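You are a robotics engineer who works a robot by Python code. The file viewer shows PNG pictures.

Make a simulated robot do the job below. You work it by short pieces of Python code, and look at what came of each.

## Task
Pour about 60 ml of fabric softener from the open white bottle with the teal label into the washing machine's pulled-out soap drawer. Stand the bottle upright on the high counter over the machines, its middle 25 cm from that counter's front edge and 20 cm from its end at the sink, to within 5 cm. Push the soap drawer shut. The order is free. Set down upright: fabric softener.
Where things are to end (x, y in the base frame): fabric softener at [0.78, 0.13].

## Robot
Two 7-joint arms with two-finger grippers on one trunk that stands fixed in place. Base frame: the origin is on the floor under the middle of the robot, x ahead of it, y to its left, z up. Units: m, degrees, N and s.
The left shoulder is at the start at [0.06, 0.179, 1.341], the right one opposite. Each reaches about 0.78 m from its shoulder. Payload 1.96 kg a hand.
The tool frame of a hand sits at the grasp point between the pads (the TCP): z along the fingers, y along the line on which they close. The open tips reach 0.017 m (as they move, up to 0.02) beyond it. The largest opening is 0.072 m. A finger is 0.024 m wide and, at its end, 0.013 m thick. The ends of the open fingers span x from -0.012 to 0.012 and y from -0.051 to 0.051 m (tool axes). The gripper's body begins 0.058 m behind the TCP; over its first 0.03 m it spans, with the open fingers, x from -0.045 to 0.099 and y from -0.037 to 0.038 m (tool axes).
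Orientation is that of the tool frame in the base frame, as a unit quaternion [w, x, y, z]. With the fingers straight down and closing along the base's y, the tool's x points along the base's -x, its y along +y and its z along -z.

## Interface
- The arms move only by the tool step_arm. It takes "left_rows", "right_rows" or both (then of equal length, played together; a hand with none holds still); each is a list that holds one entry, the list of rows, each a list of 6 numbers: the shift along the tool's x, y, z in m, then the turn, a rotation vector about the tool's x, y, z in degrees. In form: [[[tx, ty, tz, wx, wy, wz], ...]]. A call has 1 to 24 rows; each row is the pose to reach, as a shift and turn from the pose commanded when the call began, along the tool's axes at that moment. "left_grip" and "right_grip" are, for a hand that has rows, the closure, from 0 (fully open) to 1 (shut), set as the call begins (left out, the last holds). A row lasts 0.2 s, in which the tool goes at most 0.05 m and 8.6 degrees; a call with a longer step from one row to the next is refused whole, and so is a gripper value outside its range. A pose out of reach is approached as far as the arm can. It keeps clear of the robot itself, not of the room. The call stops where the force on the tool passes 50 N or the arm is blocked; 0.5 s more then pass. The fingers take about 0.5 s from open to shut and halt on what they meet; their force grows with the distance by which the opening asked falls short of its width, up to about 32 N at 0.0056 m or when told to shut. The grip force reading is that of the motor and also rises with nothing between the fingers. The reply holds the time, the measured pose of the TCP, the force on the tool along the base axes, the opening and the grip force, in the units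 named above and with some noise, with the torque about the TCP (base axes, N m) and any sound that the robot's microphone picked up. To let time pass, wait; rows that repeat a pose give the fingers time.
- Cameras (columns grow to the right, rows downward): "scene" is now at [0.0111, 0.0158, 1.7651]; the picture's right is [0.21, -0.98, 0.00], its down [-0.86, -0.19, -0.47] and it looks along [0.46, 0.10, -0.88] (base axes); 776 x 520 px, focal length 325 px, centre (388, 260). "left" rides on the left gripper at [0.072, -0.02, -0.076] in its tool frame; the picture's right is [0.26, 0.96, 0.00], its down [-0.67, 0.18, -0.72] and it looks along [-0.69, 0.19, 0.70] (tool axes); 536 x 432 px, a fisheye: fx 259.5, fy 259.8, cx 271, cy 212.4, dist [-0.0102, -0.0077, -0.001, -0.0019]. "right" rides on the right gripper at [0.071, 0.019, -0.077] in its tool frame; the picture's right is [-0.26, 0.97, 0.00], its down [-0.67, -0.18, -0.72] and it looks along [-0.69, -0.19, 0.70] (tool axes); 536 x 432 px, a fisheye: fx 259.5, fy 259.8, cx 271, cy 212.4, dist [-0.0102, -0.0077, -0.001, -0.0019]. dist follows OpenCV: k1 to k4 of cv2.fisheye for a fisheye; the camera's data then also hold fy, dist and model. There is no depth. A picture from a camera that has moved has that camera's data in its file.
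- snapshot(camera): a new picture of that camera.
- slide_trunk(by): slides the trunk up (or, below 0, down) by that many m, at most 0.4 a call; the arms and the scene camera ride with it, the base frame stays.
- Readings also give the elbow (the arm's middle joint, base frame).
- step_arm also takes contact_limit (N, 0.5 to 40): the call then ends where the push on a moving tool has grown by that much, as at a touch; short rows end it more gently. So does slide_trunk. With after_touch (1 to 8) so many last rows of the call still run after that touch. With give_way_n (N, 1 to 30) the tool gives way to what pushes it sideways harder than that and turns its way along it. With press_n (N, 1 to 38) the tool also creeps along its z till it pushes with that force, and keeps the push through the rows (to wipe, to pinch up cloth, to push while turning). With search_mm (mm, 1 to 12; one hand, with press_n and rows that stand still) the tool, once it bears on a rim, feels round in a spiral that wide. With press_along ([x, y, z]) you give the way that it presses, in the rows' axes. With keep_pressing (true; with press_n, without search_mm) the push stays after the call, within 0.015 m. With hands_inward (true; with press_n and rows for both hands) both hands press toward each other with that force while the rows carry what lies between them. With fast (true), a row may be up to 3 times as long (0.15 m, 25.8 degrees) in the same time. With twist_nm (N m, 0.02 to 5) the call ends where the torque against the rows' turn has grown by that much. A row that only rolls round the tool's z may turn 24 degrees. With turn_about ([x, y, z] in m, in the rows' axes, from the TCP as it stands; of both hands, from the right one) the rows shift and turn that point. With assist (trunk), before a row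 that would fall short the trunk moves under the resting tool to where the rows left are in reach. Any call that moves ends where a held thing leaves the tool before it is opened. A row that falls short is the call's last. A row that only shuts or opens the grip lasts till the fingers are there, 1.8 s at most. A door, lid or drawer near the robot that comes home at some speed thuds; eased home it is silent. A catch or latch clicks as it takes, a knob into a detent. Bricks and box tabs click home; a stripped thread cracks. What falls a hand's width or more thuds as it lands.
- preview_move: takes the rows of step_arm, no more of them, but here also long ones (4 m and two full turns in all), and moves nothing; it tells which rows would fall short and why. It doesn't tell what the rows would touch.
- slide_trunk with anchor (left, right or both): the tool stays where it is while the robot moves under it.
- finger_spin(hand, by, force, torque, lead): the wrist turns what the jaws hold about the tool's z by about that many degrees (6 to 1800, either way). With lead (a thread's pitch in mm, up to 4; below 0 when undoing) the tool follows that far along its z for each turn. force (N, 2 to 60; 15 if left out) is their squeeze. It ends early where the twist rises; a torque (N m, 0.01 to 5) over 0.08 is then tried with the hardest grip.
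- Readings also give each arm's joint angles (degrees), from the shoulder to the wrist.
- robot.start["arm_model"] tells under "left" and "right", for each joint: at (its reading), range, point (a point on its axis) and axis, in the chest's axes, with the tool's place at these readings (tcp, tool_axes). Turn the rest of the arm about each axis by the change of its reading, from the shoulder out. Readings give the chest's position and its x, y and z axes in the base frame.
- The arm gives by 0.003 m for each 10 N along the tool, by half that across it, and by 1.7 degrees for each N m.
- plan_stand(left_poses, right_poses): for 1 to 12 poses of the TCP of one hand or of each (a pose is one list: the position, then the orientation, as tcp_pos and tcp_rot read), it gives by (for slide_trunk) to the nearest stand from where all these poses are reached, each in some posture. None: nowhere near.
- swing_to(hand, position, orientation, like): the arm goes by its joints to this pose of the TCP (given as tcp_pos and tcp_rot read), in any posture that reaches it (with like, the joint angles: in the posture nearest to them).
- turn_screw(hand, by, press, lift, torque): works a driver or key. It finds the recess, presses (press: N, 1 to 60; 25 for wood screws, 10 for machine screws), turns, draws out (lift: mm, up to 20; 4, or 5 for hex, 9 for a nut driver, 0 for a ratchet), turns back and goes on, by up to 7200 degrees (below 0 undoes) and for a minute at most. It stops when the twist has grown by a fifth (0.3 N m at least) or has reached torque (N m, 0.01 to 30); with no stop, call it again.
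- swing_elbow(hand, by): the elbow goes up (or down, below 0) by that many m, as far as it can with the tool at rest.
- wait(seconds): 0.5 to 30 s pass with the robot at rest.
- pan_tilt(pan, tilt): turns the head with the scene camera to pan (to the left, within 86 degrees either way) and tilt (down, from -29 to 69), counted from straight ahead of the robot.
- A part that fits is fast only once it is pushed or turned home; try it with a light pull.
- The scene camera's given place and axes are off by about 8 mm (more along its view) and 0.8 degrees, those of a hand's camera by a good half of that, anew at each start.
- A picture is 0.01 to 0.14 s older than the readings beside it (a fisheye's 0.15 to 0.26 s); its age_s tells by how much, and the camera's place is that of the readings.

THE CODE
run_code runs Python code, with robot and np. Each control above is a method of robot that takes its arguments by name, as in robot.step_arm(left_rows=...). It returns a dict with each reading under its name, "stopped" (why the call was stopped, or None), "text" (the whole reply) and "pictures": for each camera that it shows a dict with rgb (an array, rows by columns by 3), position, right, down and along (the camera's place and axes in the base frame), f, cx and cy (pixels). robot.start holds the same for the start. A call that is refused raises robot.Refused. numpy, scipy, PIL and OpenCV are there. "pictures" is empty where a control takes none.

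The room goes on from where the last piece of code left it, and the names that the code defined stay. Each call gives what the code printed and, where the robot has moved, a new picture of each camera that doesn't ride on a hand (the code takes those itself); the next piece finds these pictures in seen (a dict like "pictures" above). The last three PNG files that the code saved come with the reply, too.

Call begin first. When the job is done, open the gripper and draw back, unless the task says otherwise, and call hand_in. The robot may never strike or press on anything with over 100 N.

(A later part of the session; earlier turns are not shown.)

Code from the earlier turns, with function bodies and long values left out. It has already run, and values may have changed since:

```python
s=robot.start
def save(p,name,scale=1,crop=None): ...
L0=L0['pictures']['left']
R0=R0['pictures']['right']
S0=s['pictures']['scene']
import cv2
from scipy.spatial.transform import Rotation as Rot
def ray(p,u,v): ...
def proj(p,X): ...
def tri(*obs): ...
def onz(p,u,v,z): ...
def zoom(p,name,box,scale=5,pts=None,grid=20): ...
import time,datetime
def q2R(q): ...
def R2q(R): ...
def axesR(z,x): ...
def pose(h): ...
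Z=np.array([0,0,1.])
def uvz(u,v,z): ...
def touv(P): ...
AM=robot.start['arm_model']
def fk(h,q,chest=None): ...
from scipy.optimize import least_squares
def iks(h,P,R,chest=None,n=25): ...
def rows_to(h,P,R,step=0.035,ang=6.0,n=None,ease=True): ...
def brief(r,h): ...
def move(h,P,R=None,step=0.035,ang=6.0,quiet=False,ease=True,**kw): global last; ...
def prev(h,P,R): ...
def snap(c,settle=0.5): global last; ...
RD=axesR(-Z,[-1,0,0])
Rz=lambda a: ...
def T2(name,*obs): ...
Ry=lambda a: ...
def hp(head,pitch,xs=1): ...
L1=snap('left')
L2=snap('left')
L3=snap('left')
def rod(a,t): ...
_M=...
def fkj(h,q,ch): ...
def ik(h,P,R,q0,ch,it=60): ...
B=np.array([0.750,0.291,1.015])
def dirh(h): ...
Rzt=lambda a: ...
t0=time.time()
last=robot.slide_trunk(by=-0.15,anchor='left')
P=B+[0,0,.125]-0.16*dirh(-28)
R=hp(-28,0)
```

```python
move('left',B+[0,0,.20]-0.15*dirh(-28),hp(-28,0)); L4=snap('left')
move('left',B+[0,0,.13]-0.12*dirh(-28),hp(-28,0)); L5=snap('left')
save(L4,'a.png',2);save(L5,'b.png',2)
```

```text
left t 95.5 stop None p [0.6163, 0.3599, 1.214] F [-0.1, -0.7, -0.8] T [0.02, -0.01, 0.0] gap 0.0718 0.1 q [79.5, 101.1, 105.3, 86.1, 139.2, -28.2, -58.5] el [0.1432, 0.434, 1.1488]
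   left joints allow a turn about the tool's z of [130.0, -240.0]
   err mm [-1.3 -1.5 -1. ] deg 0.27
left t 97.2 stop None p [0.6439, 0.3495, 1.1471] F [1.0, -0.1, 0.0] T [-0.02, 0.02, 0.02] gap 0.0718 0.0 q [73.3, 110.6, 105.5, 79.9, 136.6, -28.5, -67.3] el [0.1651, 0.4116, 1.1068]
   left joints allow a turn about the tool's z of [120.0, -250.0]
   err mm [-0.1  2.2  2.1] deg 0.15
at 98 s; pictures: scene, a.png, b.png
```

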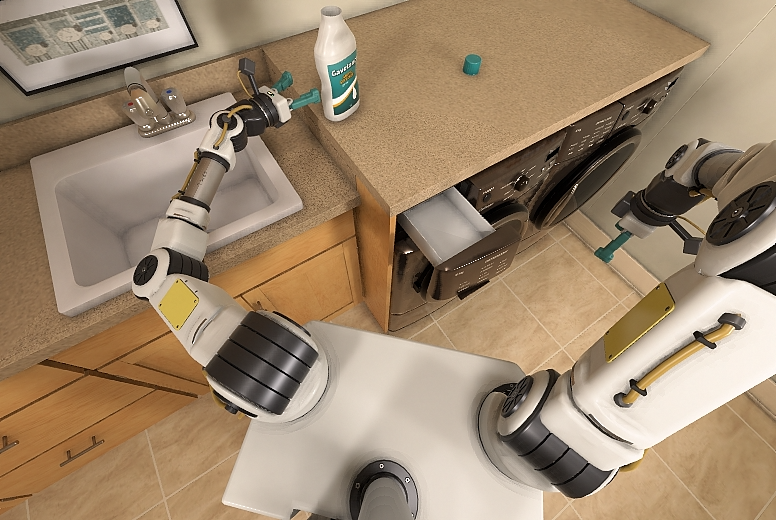

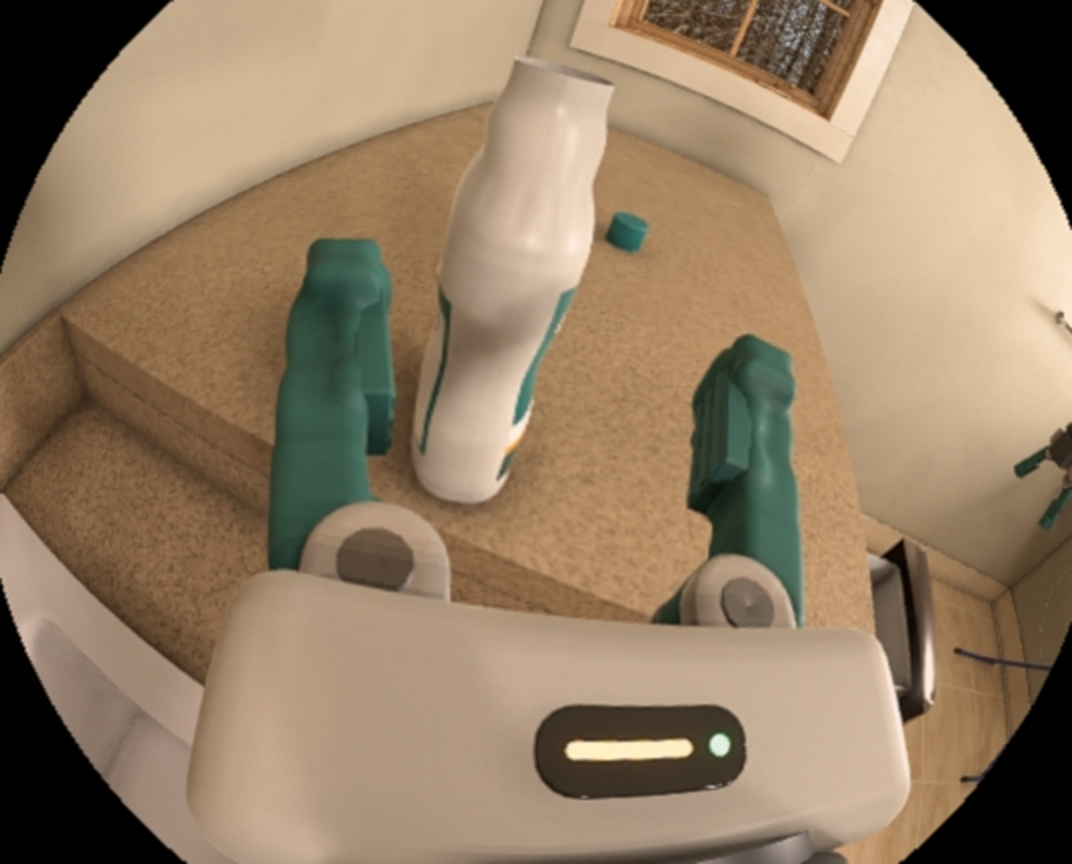

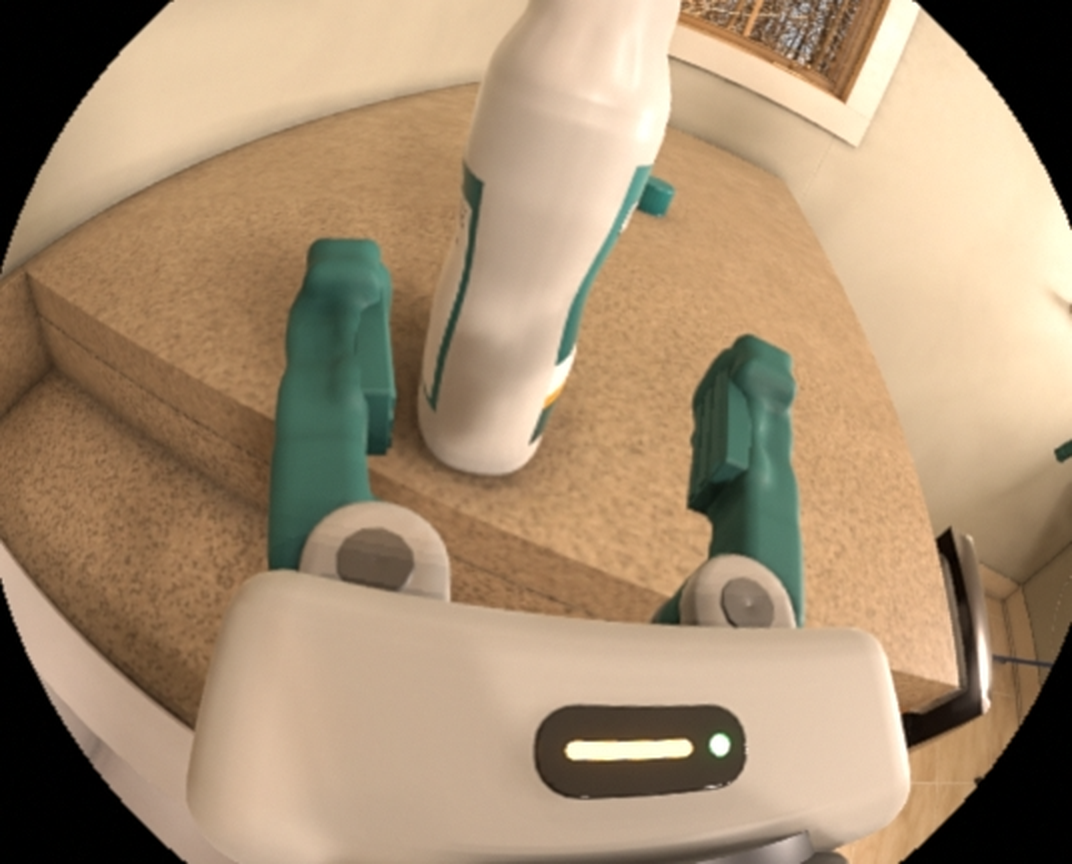

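```python
def corr(p,x):
    P,R=p['tcp']; dR=R*Rot.from_rotvec(x[:3])*R.inv()
    o=dict(p); o['position']=p['position']+R.apply(x[3:6])
    for k in('right','down','along'): o[k]=dR.apply(p[k])
    return o
L0['tcp']=(np.array(s['left_tcp_pos']),q2R(s['left_tcp_rot'])); R0['tcp']=(np.array(s['right_tcp_pos']),q2R(s['right_tcp_rot']))
tracksL={
'ftop':[(L0,588.5,393.5),(L1,584,438),(L2,581,468),(L3,501,452),(L4,560,292),(L5,637,167)],
'fbot':[(L0,581,305.5),(L1,576,315),(L2,618,234),(L3,555,179),(L4,498,480),(L5,530,445)],
'fstripe':[(L0,583,334),(L1,576,353),(L2,604,309),(L3,536,265),(L4,514,425),(L5,556,366)],
'btop':[(L4,451,308),(L5,483,183)],
'bbot':[(L4,425,455),(L5,436,412)],
'1L':[(L1,511,339),(L2,523,229),(L3,481,213)],
'mouth':[(L0,566,521),(L1,530,601),(L4,564,71)],
'sinkcorner':[(L0,673,88),(L1,735,88),(L2,961,84)],
'ctrback':[(L1,659,556),(L3,802,374),(L4,63,317),(L5,27,273)],
'ctrcorner':[(L0,429.5,4.5),(L5,959,686)],
'window':[(L3,254,424),(L4,570,47)],
}
def ba(tracks):
    names=list(tracks);X0=[tri(*[(p,(u-.5)/2,(v-.5)/2) for p,u,v in tracks[n]])[0] for n in names]
    def f(x):
        r=[x[:3]/np.radians(0.45)*0.7,x[3:6]/0.004*0.7]
        for i,n in enumerate(names):
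            for p,u,v in tracks[n]: r.append(proj(corr(p,x),x[6+3*i:9+3*i])-[(u-.5)/2,(v-.5)/2])
        return np.concatenate(r)
    x0=np.r_[np.zeros(6),np.ravel(X0)];so=least_squares(f,x0,loss='soft_l1',x_scale=0.01)
    print('rms',np.sqrt(np.mean(f(x0)[6:]**2)),np.sqrt(np.mean(so.fun[6:]**2)),np.degrees(so.x[:3]).round(2),so.x[3:6].round(4))
    out={n:so.x[6+3*i:9+3*i] for i,n in enumerate(names)}
    for n in names: print(n,out[n].round(4),touv(out[n]))
    return so.x[:6],out
xL,ptsL=ba(tracksL)
for a,b in (('ftop','btop'),('fbot','bbot')):
    d=ptsL[b]-ptsL[a];m=(ptsL[a]+ptsL[b])/2;e=ptsL['mouth']-m
    print(np.degrees(np.arctan2(d[1],d[0]))-90,np.linalg.norm(d),np.degrees(np.arctan2(e[1],e[0])),np.linalg.norm(e[:2]))
```

```text
rms 4.037260114850018 0.6187815923990958 [ 0.42  0.16 -0.09] [-0.0056  0.     -0.0071]
ftop [0.7014 0.2965 1.1752] [0.3061 0.0381 1.1752]
fbot [0.7009 0.2965 1.0447] [0.3058 0.0378 1.0447]
fstripe [0.7033 0.2964 1.0904] [0.3074 0.0395 1.0904]
btop [0.7211 0.3359 1.1569] [0.3479 0.0242 1.1569]
bbot [0.7429 0.3249 1.0291] [0.3555 0.0474 1.0291]
1L [0.7417 0.2627 1.0513] [0.3107 0.0905 1.0513]
mouth [0.7561 0.2919 1.2588] [0.3415 0.08   1.2588]
sinkcorner [0.4835 0.3339 0.9194] [ 0.1785 -0.1424  0.9194]
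ctrback [0.983  0.6204 1.0201] [0.7343 0.0082 1.0201]
ctrcorner [0.456  0.0953 1.0196] [-0.0097  0.0069  1.0196]
window [ 1.9133 -0.4098  1.2069] [0.6636 1.3945 1.2069]
-26.606959011384234 0.04771647703597073 -28.467789732362636 0.05098106933372243
-55.945704010362604 0.05301113385191299 -28.776608268172577 0.039002218562726426
at 98 s; pictures: none, as the robot has not moved
```

```python
B=np.array([0.7555,0.2915,1.02]);hd=-28;dd=dirh(hd);nn=dirh(hd+90)
def onplane(p,u,v,P0,n):
    o,d=ray(p,u,v);return o+d*((P0-o)@n)/(d@n)
def prof(p,pts,n,ax,sc=2):
    q=corr(p,xL)
    print([ (round(float((X-B)@ax)*1000,1),round(float(X[2]-B[2])*1000)) for X in [onplane(q,(u-.5)/sc,(v-.5)/sc,B,n) for u,v in pts]])
print('cam rel',[((corr(p,xL)['position']-B)@np.c_[dd,nn,Z]).round(3) for p in (L2,L4,L5)])
prof(L4,[(516,59),(497,103),(485,145),(458,190),(441,260),(438,300),(424,360),(414,440)],dd,nn)
prof(L4,[(614,85),(607,130),(594,190),(593,235),(577,287),(548,355),(532,410),(508,480)],dd,nn)
prof(L5,[(526,8),(490,65),(465,160),(460,210),(437,290),(424,350),(419,410)],dd,nn)
prof(L5,[(680,10),(669,60),(670,105),(654,162),(612,250),(582,315),(573,365),(543,440)],dd,nn)
prof(L2,[(316,115),(311,150),(301,180),(300.5,220),(295,248),(258,290),(255,303)],nn,dd,1)
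prof(L2,[(228,103),(219,140),(217,170),(207,195),(200,230),(203,245),(223,285)],nn,dd,1)
# finger check in the tool frame
q=corr(L5,xL);P,R=L5['tcp']
pts=[P+R.apply([x,y,0.017]) for x in(-.012,.012) for y in(-.051,-.036,.036,.051)]+[P]
zoom(q,'a.png',(120,60,420,300),4,pts=pts,grid=0)
```

```text
cam rel [array([-0.078, -0.284,  0.163]), array([-0.238,  0.016,  0.262]), array([-0.209,  0.019,  0.193])]
[(22.3, 239), (25.2, 217), (25.6, 196), (33.2, 171), (34.6, 131), (32.3, 106), (34.5, 63), (33.6, -9)]
[(-21.5, 240), (-25.3, 218), (-29.0, 187), (-36.1, 164), (-37.6, 133), (-35.4, 85), (-37.7, 40), (-38.7, -34)]
[(26.6, 195), (33.6, 169), (34.1, 127), (31.6, 104), (34.8, 62), (36.2, 25), (34.1, -19)]
[(-27.5, 213), (-30.4, 191), (-37.3, 173), (-39.9, 148), (-37.0, 103), (-35.0, 66), (-40.2, 35), (-40.5, -24)]
[(-56.3, 9), (-55.9, 56), (-49.6, 94), (-56.1, 139), (-55.2, 170), (-22.6, 224), (-21.8, 240)]
[(60.9, 0), (60.1, 54), (53.4, 94), (59.7, 126), (60.1, 169), (52.7, 186), (19.3, 228)]
at 98 s; pictures: a.png
```

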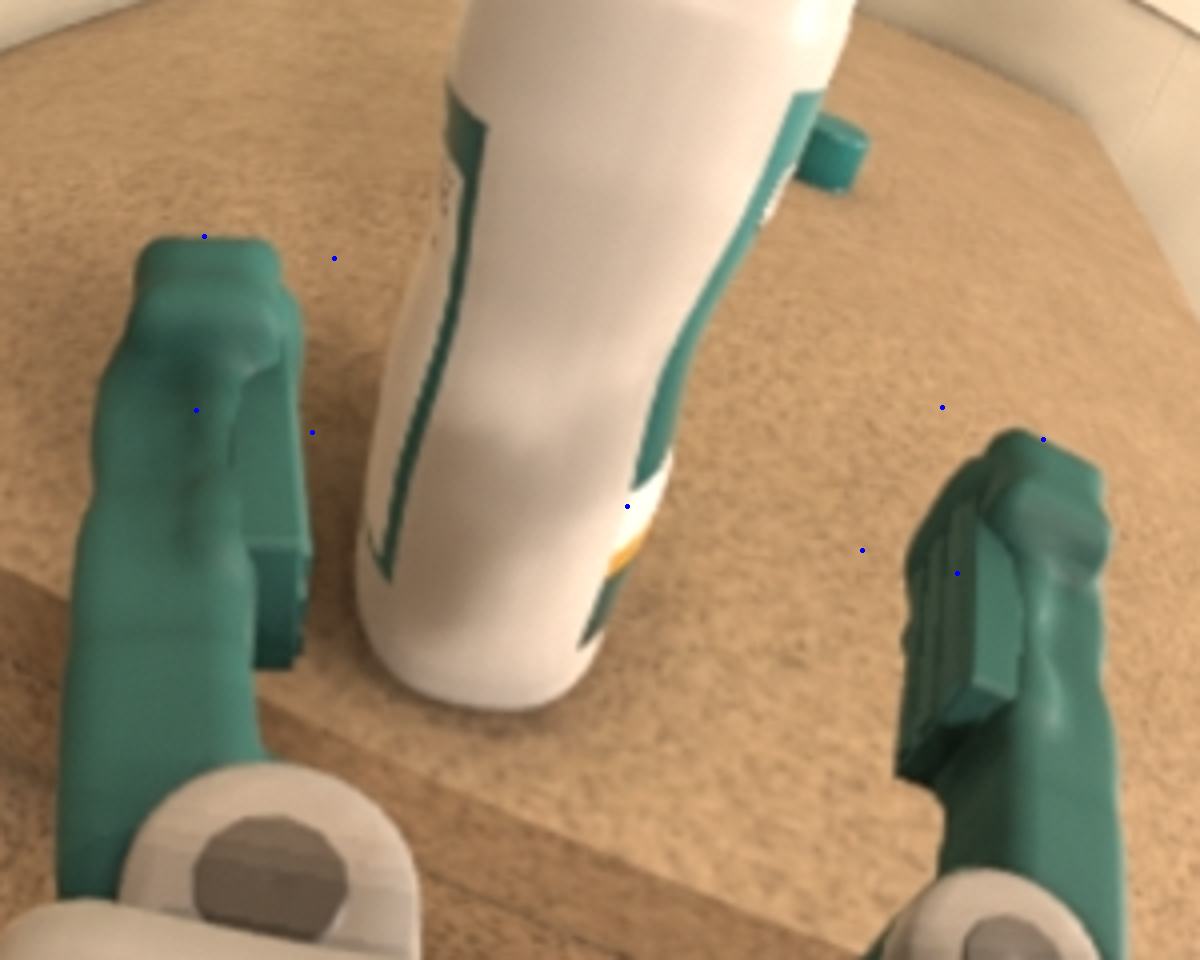

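```python
B=B-0.002*nn+0.001*dd
RG=hp(hd,0);G=B+[0,0,0.096]
print(prev('left',G-0.007*dd,RG))
move('left',G-0.085*dd,RG,step=0.015)
move('left',G-0.075*dd,RG,step=0.01)
L6=snap('left')
P,R=L6['tcp']
pts=[P+R.apply([x,y,0.017]) for x in(-.012,.012) for y in(-.051,-.036,.036,.051)]+[P]
zoom(L6,'a.png',(120,0,420,300),3.5,pts=pts,grid=0)
```

```text
every row is in reach
left t 99.2 stop None p [0.682, 0.3286, 1.1143] F [0.2, -1.1, -0.6] T [-0.02, 0.0, -0.04] gap 0.0718 0.1 q [63.8, 114.3, 108.7, 70.6, 136.1, -27.9, -73.7] el [0.2012, 0.3879, 1.0867]
   left joints allow a turn about the tool's z of [110.0, -260.0]
   err mm [ 1.6 -0.6 -1.7] deg 0.49
left t 100.1 stop None p [0.6881, 0.3243, 1.1173] F [0.3, -0.8, 0.1] T [0.04, 0.04, 0.0] gap 0.0718 0.1 q [62.1, 113.6, 109.0, 69.0, 136.3, -28.1, -73.3] el [0.2073, 0.3867, 1.0933]
   left joints allow a turn about the tool's z of [110.0, -260.0]
   err mm [-1.1 -0.2  1.3] deg 0.16
at 101 s; pictures: scene, a.png
```

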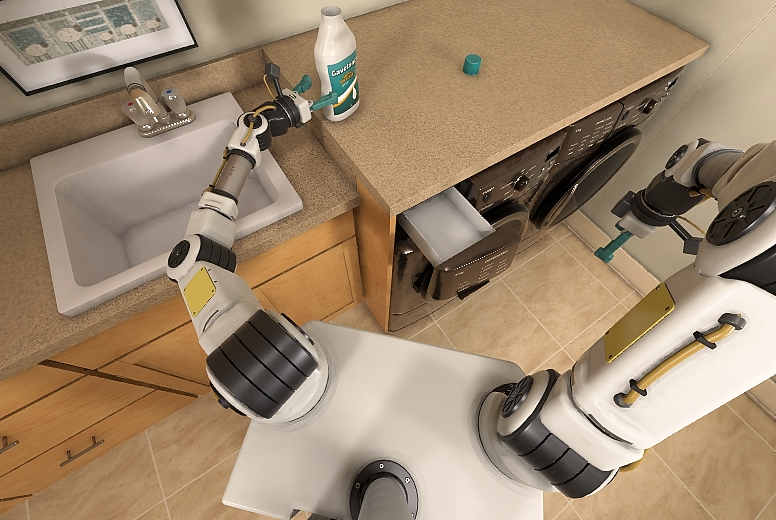

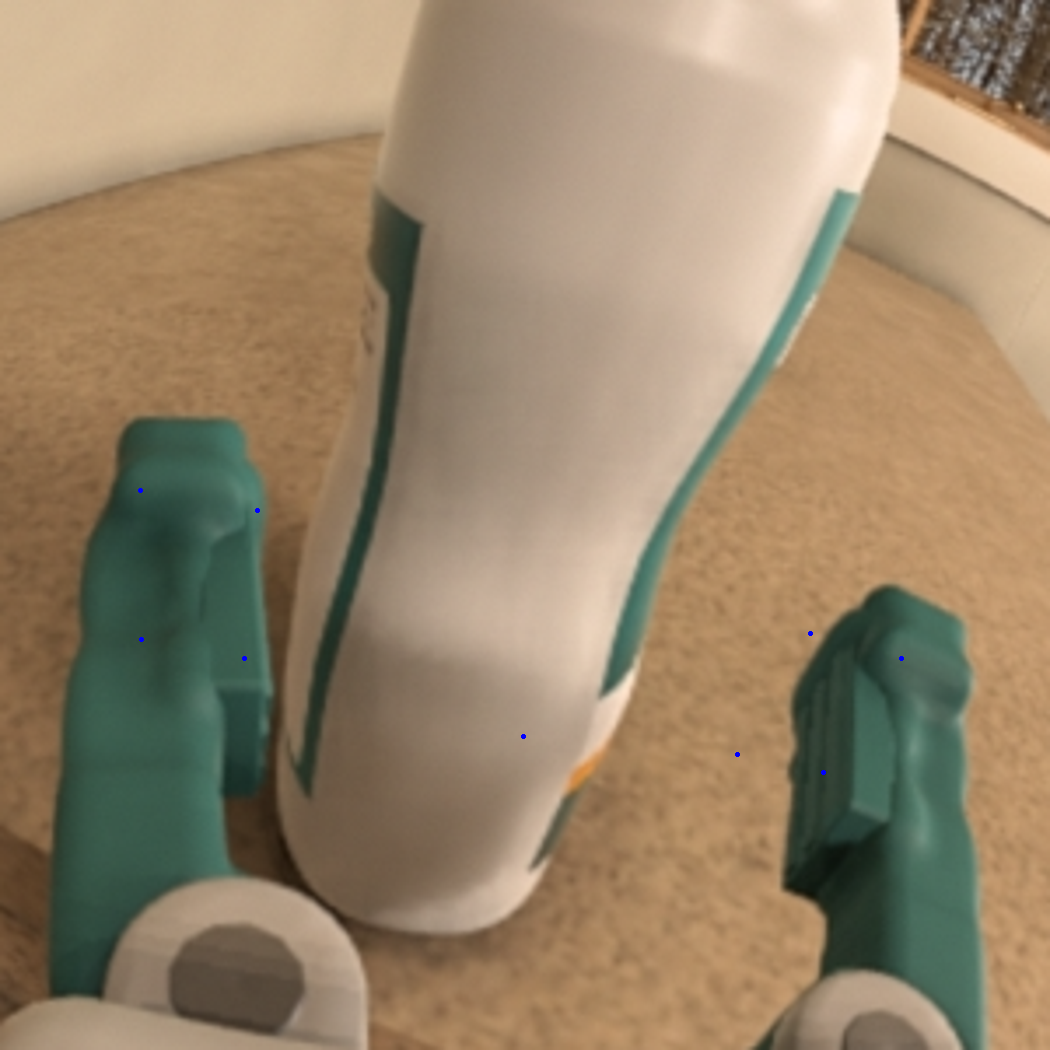

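```python
def z35(u,v): return (120+u/3.5)*2-.5, (v/3.5)*2-.5
tracksL['ftop'].append((L6,*z35(838,189))); tracksL['btop'].append((L6,*z35(424,225)))
tracksL['fbot'].append((L6,*z35(530,872))); tracksL['bbot'].append((L6,*z35(310,799))); tracksL['fstripe'].append((L6,*z35(598,699)))
padobs=[(197.2,196.1),(364.4,231.5),(193.5,226.1),(343.8,252.4)]
def ba2(tracks):
    names=list(tracks);X0=[ptsL[n] for n in names]
    P,R=L6['tcp']
    def f(x):
        r=[x[:3]/np.radians(0.45)*0.7,x[3:6]/0.004*0.7]
        X={n:x[9+3*i:12+3*i] for i,n in enumerate(names)}
        for n in names:
            for p,u,v in tracks[n]: r.append(proj(corr(p,x),X[n])-[(u-.5)/2,(v-.5)/2])
        w,zp,y=x[6:9]
        for (a,b),o in zip([(w,-y),(w,y),(-w,-y),(-w,y)],padobs): r.append(0.7*(proj(corr(L6,x),P+R.apply([a,b,zp]))-o))
        r.append([(y-0.036)/0.001,(X['ftop'][2]-X['btop'][2])/0.0005,(X['fbot'][2]-X['bbot'][2])/0.0005])
        r.append((X['btop']-X['bbot'])[:2]/0.002)
        return np.concatenate(r)
    x0=np.r_[xL,0.01,-0.012,0.036,np.ravel(X0)];so=least_squares(f,x0,loss='soft_l1',x_scale=0.01)
    print('rms',np.sqrt(np.mean(so.fun[6:]**2)),np.degrees(so.x[:3]).round(2),so.x[3:9].round(4),so.fun[-13:].round(1))
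    return so.x[:6],{n:so.x[9+3*i:12+3*i] for i,n in enumerate(names)}
xL,ptsL=ba2(tracksL)
P,R=L6['tcp']
for n in ptsL: print(n,ptsL[n].round(4),(R.inv().apply(ptsL[n]-P)*1000).round(1))
```

```text
rms 3.5157278739436677 [ 0.07  0.03 -0.07] [-0.0071 -0.0017 -0.0042  0.0075 -0.0195  0.0297] [-1.7  0.4 -1.5 -1.9 -0.6  0.4  0.1 -0.1 -6.3 33.3 -0.2 -5.   2.1]
ftop [0.7032 0.2961 1.1741] [56.8 18.  26.7]
fbot [0.7026 0.2968 1.0451] [-72.1  17.2  25.8]
fstripe [0.7054 0.2965 1.0898] [-27.4  16.3  28.3]
btop [0.7206 0.3364 1.1574] [ 40.3 -25.9  23.1]
bbot [0.7306 0.3322 1.0452] [-71.9 -27.1  33.8]
1L [0.742  0.2626 1.0521] [-65.3  28.9  76.6]
mouth [0.758  0.2913 1.2569] [139.7  -3.3  77.3]
sinkcorner [0.4859 0.3346 0.9206] [-196.7   85.2 -183.4]
ctrback [0.9755 0.6128 1.0247] [ -91.5 -389.9  118.4]
ctrcorner [0.4577 0.0968 1.0184] [-99.6 308.7 -96.6]
window [ 1.8157 -0.3577  1.2058] [  87.5   73.1 1315.9]
at 101 s; pictures: none, as the robot has not moved
```

```python
def ba2(tracks,wp=0.7):
    names=list(tracks);X0=[ptsL[n] for n in names]
    P,R=L6['tcp']
    def f(x):
        r=[x[:3]/np.radians(0.45)*0.7,x[3:6]/0.004*0.7]
        X={n:x[9+3*i:12+3*i] for i,n in enumerate(names)}
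        for n in names:
            for p,u,v in tracks[n]: r.append(proj(corr(p,x),X[n])-[(u-.5)/2,(v-.5)/2])
        w,zp,y=x[6:9]
        for (a,b),o in zip([(w,-y),(w,y),(-w,-y),(-w,y)],padobs): r.append(wp*(proj(corr(L6,x),P+R.apply([a,b,zp]))-o))
        r.append([(y-0.036)/0.001*wp])
        return np.concatenate(r)
    x0=np.r_[xL,0.01,-0.012,0.036,np.ravel(X0)];so=least_squares(f,x0,loss='soft_l1',x_scale=0.01)
    print('rms',np.sqrt(np.mean(so.fun[6:]**2)),np.degrees(so.x[:3]).round(2),so.x[3:9].round(4),so.fun[-9:].round(1))
    return so.x[:6],{n:so.x[9+3*i:12+3*i] for i,n in enumerate(names)}
for wp in (0.7,0.01):
    xL,ptsL=ba2(tracksL,wp)
    P,R=L6['tcp']
    for n in list(ptsL)[:7]: print(n,ptsL[n].round(4),(R.inv().apply(ptsL[n]-P)*1000).round(1))
    # tangent test: best superellipse at the waist and in the body
    q=corr(L6,xL)
    for pts in ([(405,60),(376,185),(360,390),(300,570),(277,750)],[(898,60),(860,195),(775,370),(660,570),(630,700),(552,860)]):
        print([(R.inv().apply(onplane(q,120+u/3.5-.5,v/3.5-.5,B-0.02*dd,dd)-P)*1000).round(0)[:2].tolist() for u,v in pts])
```

```text
rms 0.9175480717178226 [ 0.13  0.09 -0.18] [-0.0077 -0.0015 -0.0041  0.0073 -0.0199  0.0294] [-1.6  0.4 -1.8 -1.7 -0.5  0.3 -0.1 -0.  -4.7]
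ftop [0.703  0.2964 1.1744] [57.1 17.8 26.3]
fbot [0.7026 0.2967 1.045 ] [-72.2  17.4  25.8]
fstripe [0.7051 0.2966 1.09  ] [-27.3  16.4  28.1]
btop [0.7209 0.3361 1.1565] [ 39.4 -25.8  23.6]
bbot [0.7377 0.3282 1.0362] [-81. -27.  42.]
1L [0.7419 0.2627 1.0523] [-65.1  28.9  76.4]
mouth [0.7576 0.2916 1.2567] [139.4  -3.4  76.9]
[[56.0, -36.0], [36.0, -36.0], [3.0, -31.0], [-35.0, -37.0], [-84.0, -37.0]]
[[79.0, 29.0], [56.0, 32.0], [24.0, 31.0], [-18.0, 26.0], [-50.0, 32.0], [-105.0, 31.0]]
rms 0.6568820665646763 [ 0.41  0.17 -0.2 ] [-0.0075  0.0002 -0.0052  0.0074 -0.0209  0.0292] [-0.1  0.  -0.1 -0.  -0.   0.  -0.   0.  -0.1]
ftop [0.7012 0.2966 1.1751] [57.8 18.4 24.7]
fbot [0.7012 0.2964 1.0458] [-71.5  18.2  24.7]
fstripe [0.7035 0.2965 1.0908] [-26.5  17.2  26.7]
btop [0.7199 0.3354 1.1568] [ 39.6 -24.6  23. ]
bbot [0.7362 0.3278 1.0368] [-80.3 -26.   40.9]
1L [0.7416 0.2631 1.0521] [-65.3  28.7  76. ]
mouth [0.7559 0.292  1.2575] [140.3  -3.   75.2]
[[56.0, -35.0], [37.0, -35.0], [3.0, -30.0], [-35.0, -36.0], [-85.0, -36.0]]
[[80.0, 31.0], [57.0, 33.0], [24.0, 32.0], [-18.0, 28.0], [-50.0, 33.0], [-105.0, 33.0]]
at 101 s; pictures: none, as the robot has not moved
```

```python
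zoom(seen['scene'],'a.png',(240,0,380,140),7,grid=0)
zoom(S0,'b.png',(280,20,390,130),8,grid=0)
zoom(L4,'c.png',(480,190,536,280),10,grid=0)
```

```text
at 101 s; pictures: a.png, b.png, c.png
```

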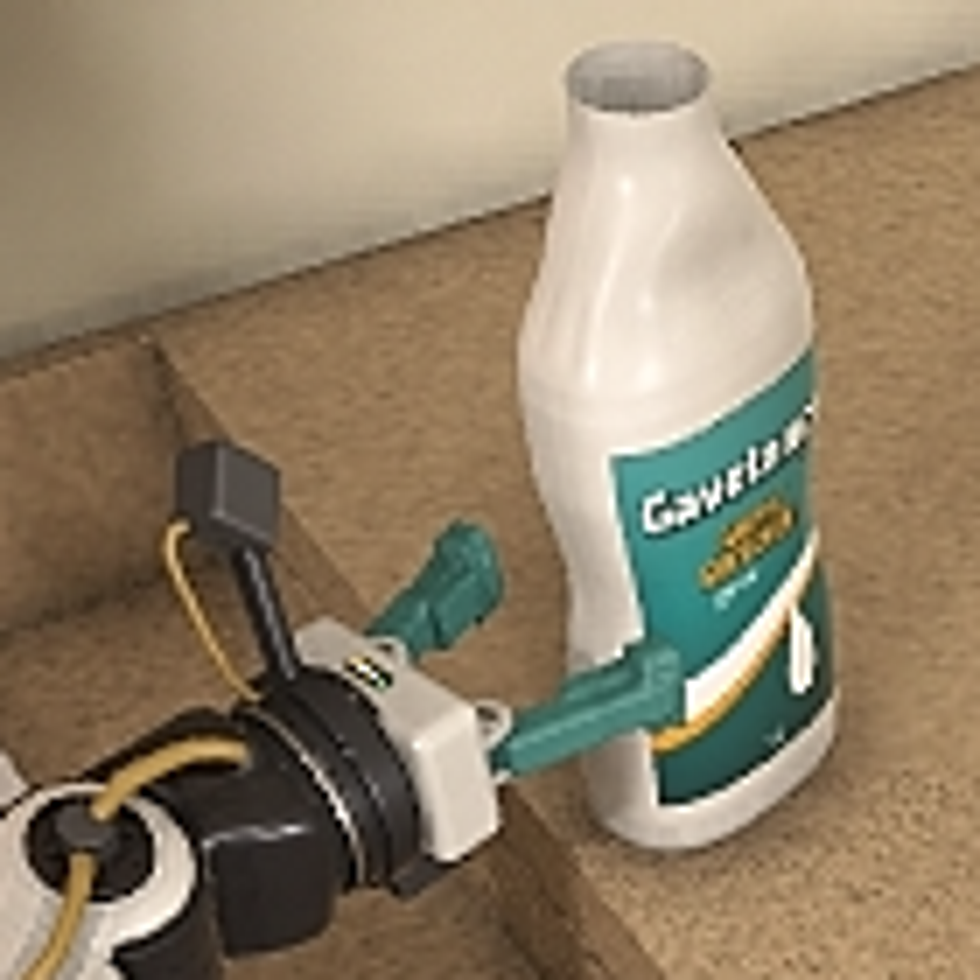

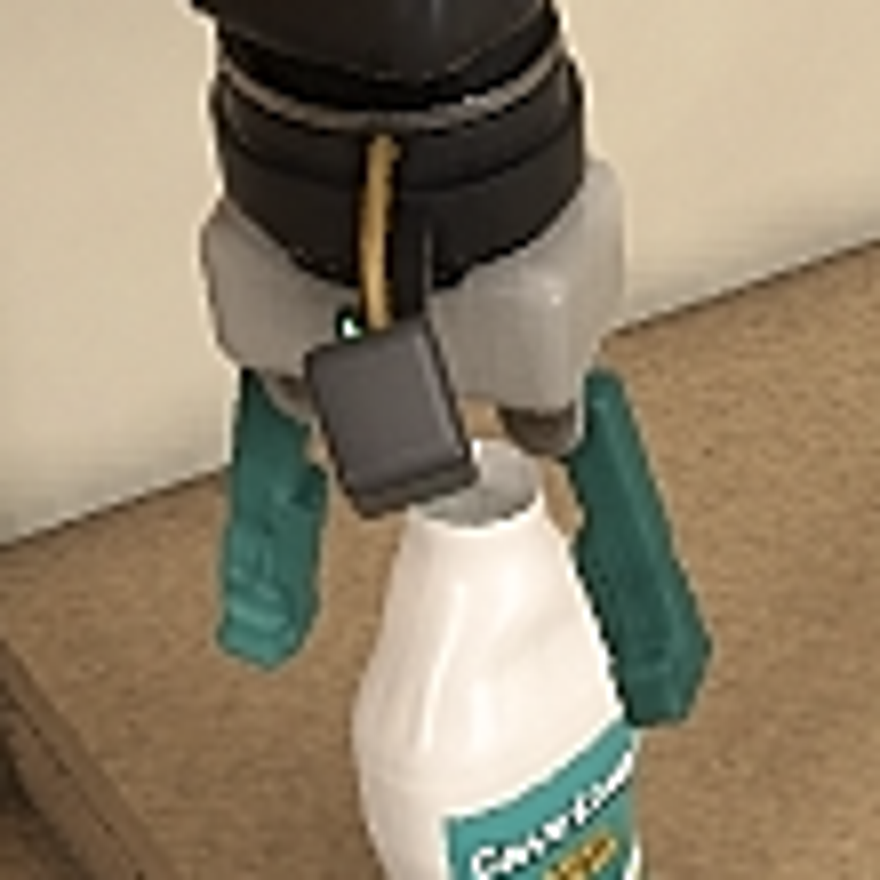

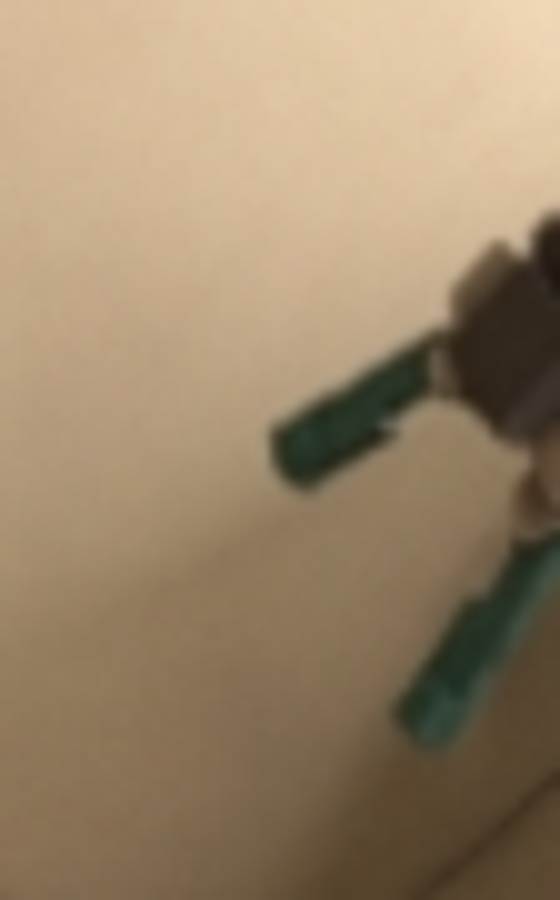

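```python
P,R=L6['tcp']
B=np.array([0.7565,0.2915,1.02]); G=B+[0,0,0.096]
print((R.inv().apply(G-P)*1000).round(1))
def fine(h,P,R,n=3,tol=0.0007,**kw):
    for i in range(n):
        p,r_=pose(h)
        if np.linalg.norm(p-P)<tol and np.degrees((r_*R.inv()).magnitude())<0.3: break
        move(h,P,R,step=0.01,quiet=True,**kw)
    p,r_=pose(h); print('fine err',((p-P)*1000).round(1),round(np.degrees((r_*R.inv()).magnitude()),2))
fine('left',G-0.072*dd,RG)
move('left',G-0.05*dd,RG,step=0.005,ease=False,contact_limit=2)
L7=snap('left',1); print(last['left_mean force'])
move('left',G-0.035*dd,RG,step=0.005,ease=False,contact_limit=2)
L8=snap('left',1); print(last['left_mean force'])
save(L7,'a.png',2);save(L8,'b.png',2)
```

```text
[-1.2 -3.2 75.9]
fine err [1.3 0.7 0.3] 0.55
left t 104.1 stop None p [0.7138, 0.3139, 1.1174] F [-0.7, -0.1, -0.6] T [-0.03, 0.02, 0.0] gap 0.0718 0.2 q [54.5, 112.8, 113.1, 60.0, 137.4, -29.9, -76.9] el [0.2346, 0.3671, 1.0946]
   left joints allow a turn about the tool's z of [100.0, -260.0]
   err mm [ 1.4 -1.1  1.4] deg 0.2
[0.23, 0.08, -0.05]
left t 106.1 stop None p [0.7251, 0.3096, 1.1148] F [-0.2, -0.3, -0.3] T [0.02, -0.03, 0.02] gap 0.0718 0.1 q [51.1, 111.6, 114.0, 55.6, 137.7, -30.7, -77.6] el [0.244, 0.3593, 1.106]
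   left joints allow a turn about the tool's z of [100.0, -260.0]
   err mm [-0.5  1.7 -1.2] deg 0.48
[-0.01, -0.08, 0.18]
at 107 s; pictures: scene, a.png, b.png
```

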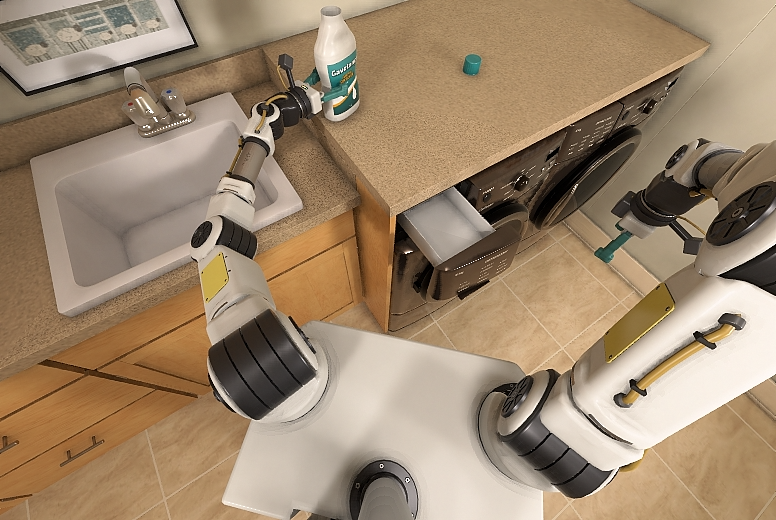

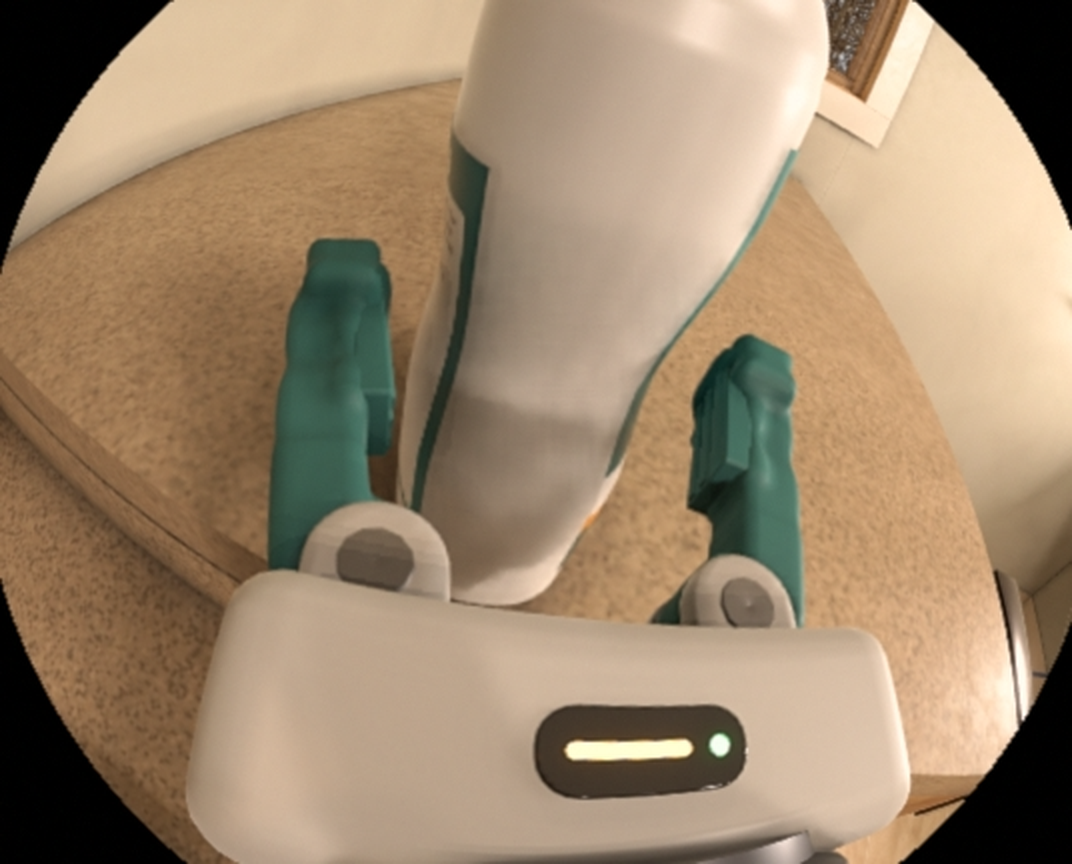

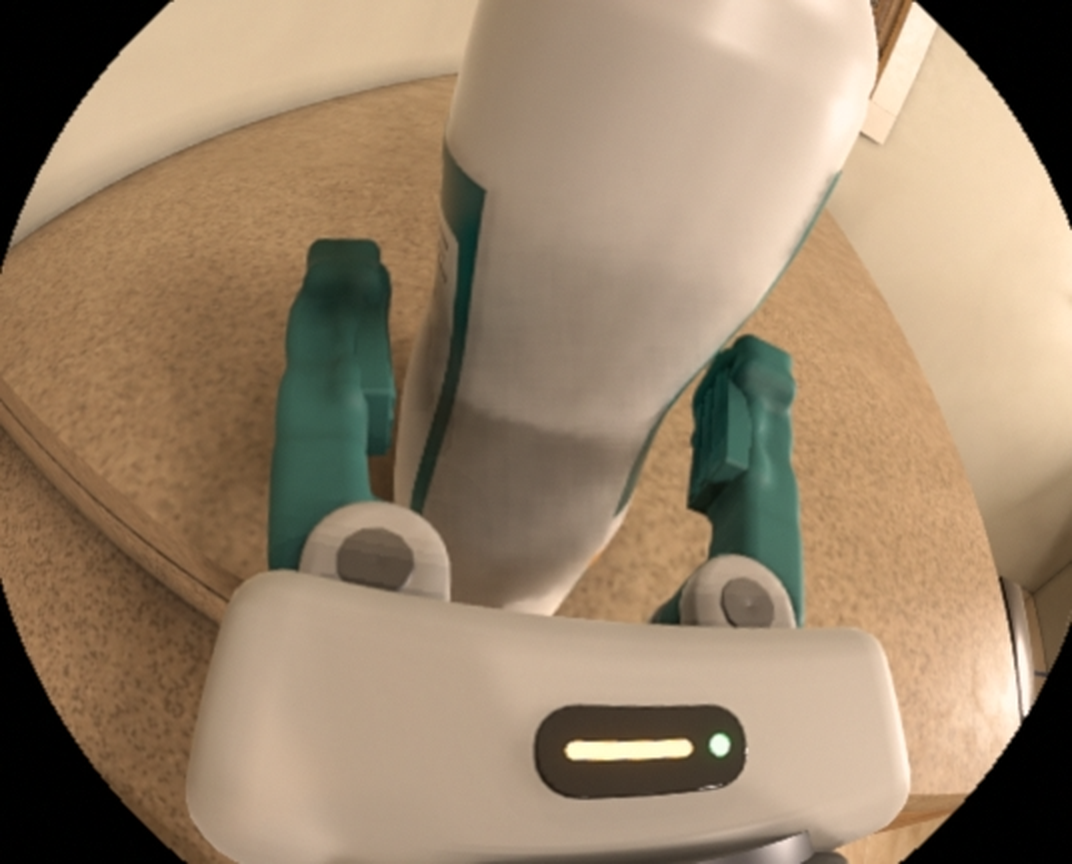

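```python
def rel(h,d=(0,0,0),w=(0,0,0),n=4,base=False,quiet=False,**kw):
    global last
    d=np.array(d,float);w=np.array(w,float)
    if base:
        R=pose(h)[1]; d=R.inv().apply(d); w=R.inv().apply(w)
    rows=[list(map(float,np.r_[d,w]*(i+1)/n)) for i in range(n)]
    last=robot.step_arm(**{h+'_rows':[rows]},**kw)
    if not quiet or last['stopped']: brief(last,h)
    return last
P,R=pose('left'); print((R.inv().apply(G-P)*1000).round(1))
rel('left',(0,0.0005,0.015),n=5,contact_limit=2); L9=snap('left',2); print(last['left_mean force'])
P,R=pose('left'); print((R.inv().apply(G-P)*1000).round(1))
if abs(np.array(last['left_mean force'])).max()<0.5:
    rel('left',(0,0,0.009),n=5,contact_limit=2); L10=snap('left',2); print(last['left_mean force'])
    P,R=pose('left'); print((R.inv().apply(G-P)*1000).round(1)); save(L10,'b.png',2)
save(L9,'a.png',2)
```

```text
[ 1.3  1.2 36.4]
left t 108.5 stop None p [0.7378, 0.3016, 1.1154] F [-0.1, 0.3, 0.5] T [-0.02, 0.02, 0.03] gap 0.0718 0.0 q [47.0, 110.7, 115.8, 50.7, 138.3, -31.3, -79.3] el [0.2588, 0.3462, 1.11]
   left joints allow a turn about the tool's z of [100.0, -260.0]
[0.13, -0.09, 0.0]
[ 0.6 -0.1 21.3]
left t 111.9 stop None p [0.7474, 0.2972, 1.1143] F [0.2, 0.4, -0.1] T [-0.02, 0.05, 0.0] gap 0.0718 0.0 q [44.3, 110.2, 117.2, 47.1, 138.8, -32.0, -80.9] el [0.2672, 0.3367, 1.1139]
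   left joints allow a turn about the tool's z of [100.0, -260.0]
[0.1, 0.01, -0.01]
[ 1.6  0.7 10.8]
at 114 s; pictures: scene, b.png, a.png
```

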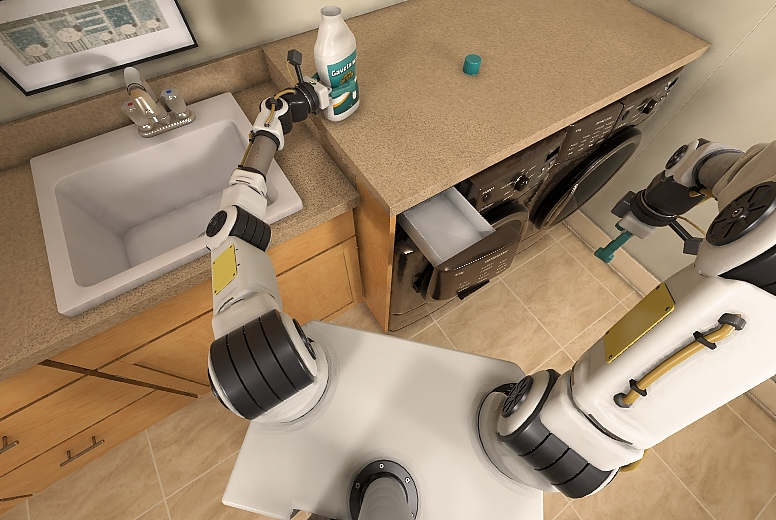

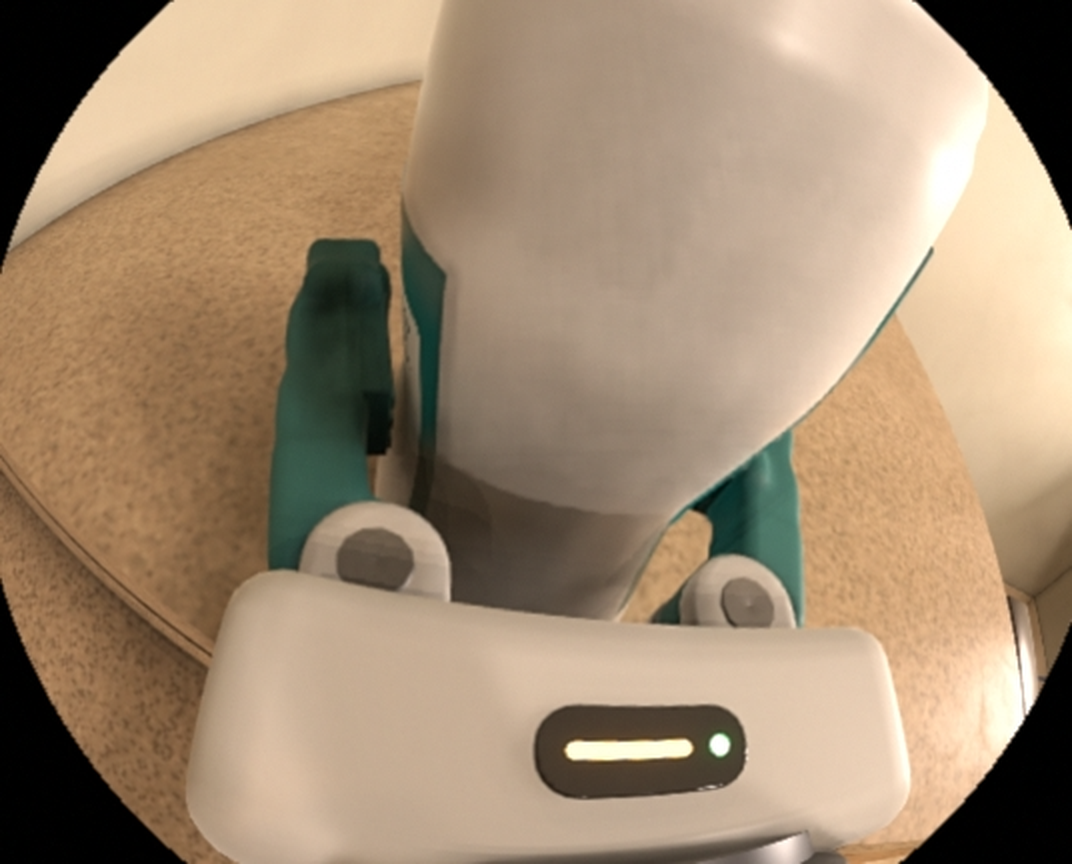

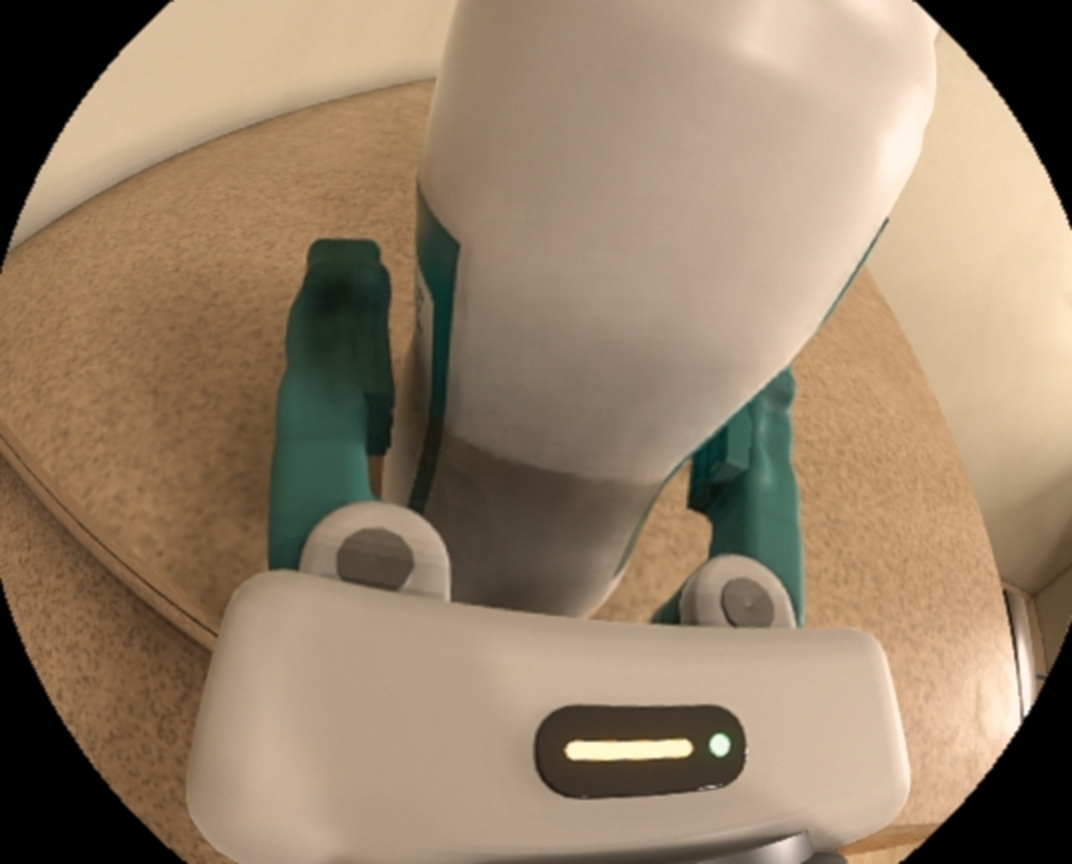

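```python
for i in range(2):
    rel('left',(0.0005,0,0.003),n=2,contact_limit=2,quiet=True); last=robot.wait(seconds=2); print(last['left_mean force'])
    P,R=pose('left'); print((R.inv().apply(G-P)*1000).round(1))
    if abs(np.array(last['left_mean force'])).max()>0.6: break
L11=snap('left'); save(L11,'a.png',2); zoom(robot.snapshot(camera='scene')['pictures']['scene'],'b.png',(240,0,380,140),6,grid=0)
```

```text
[0.01, 0.0, -0.19]
[1.5 0.6 8.6]
[-0.9, -0.5, -0.12]
[-0.2  1.   5.8]
at 120 s; pictures: scene, a.png, b.png
```

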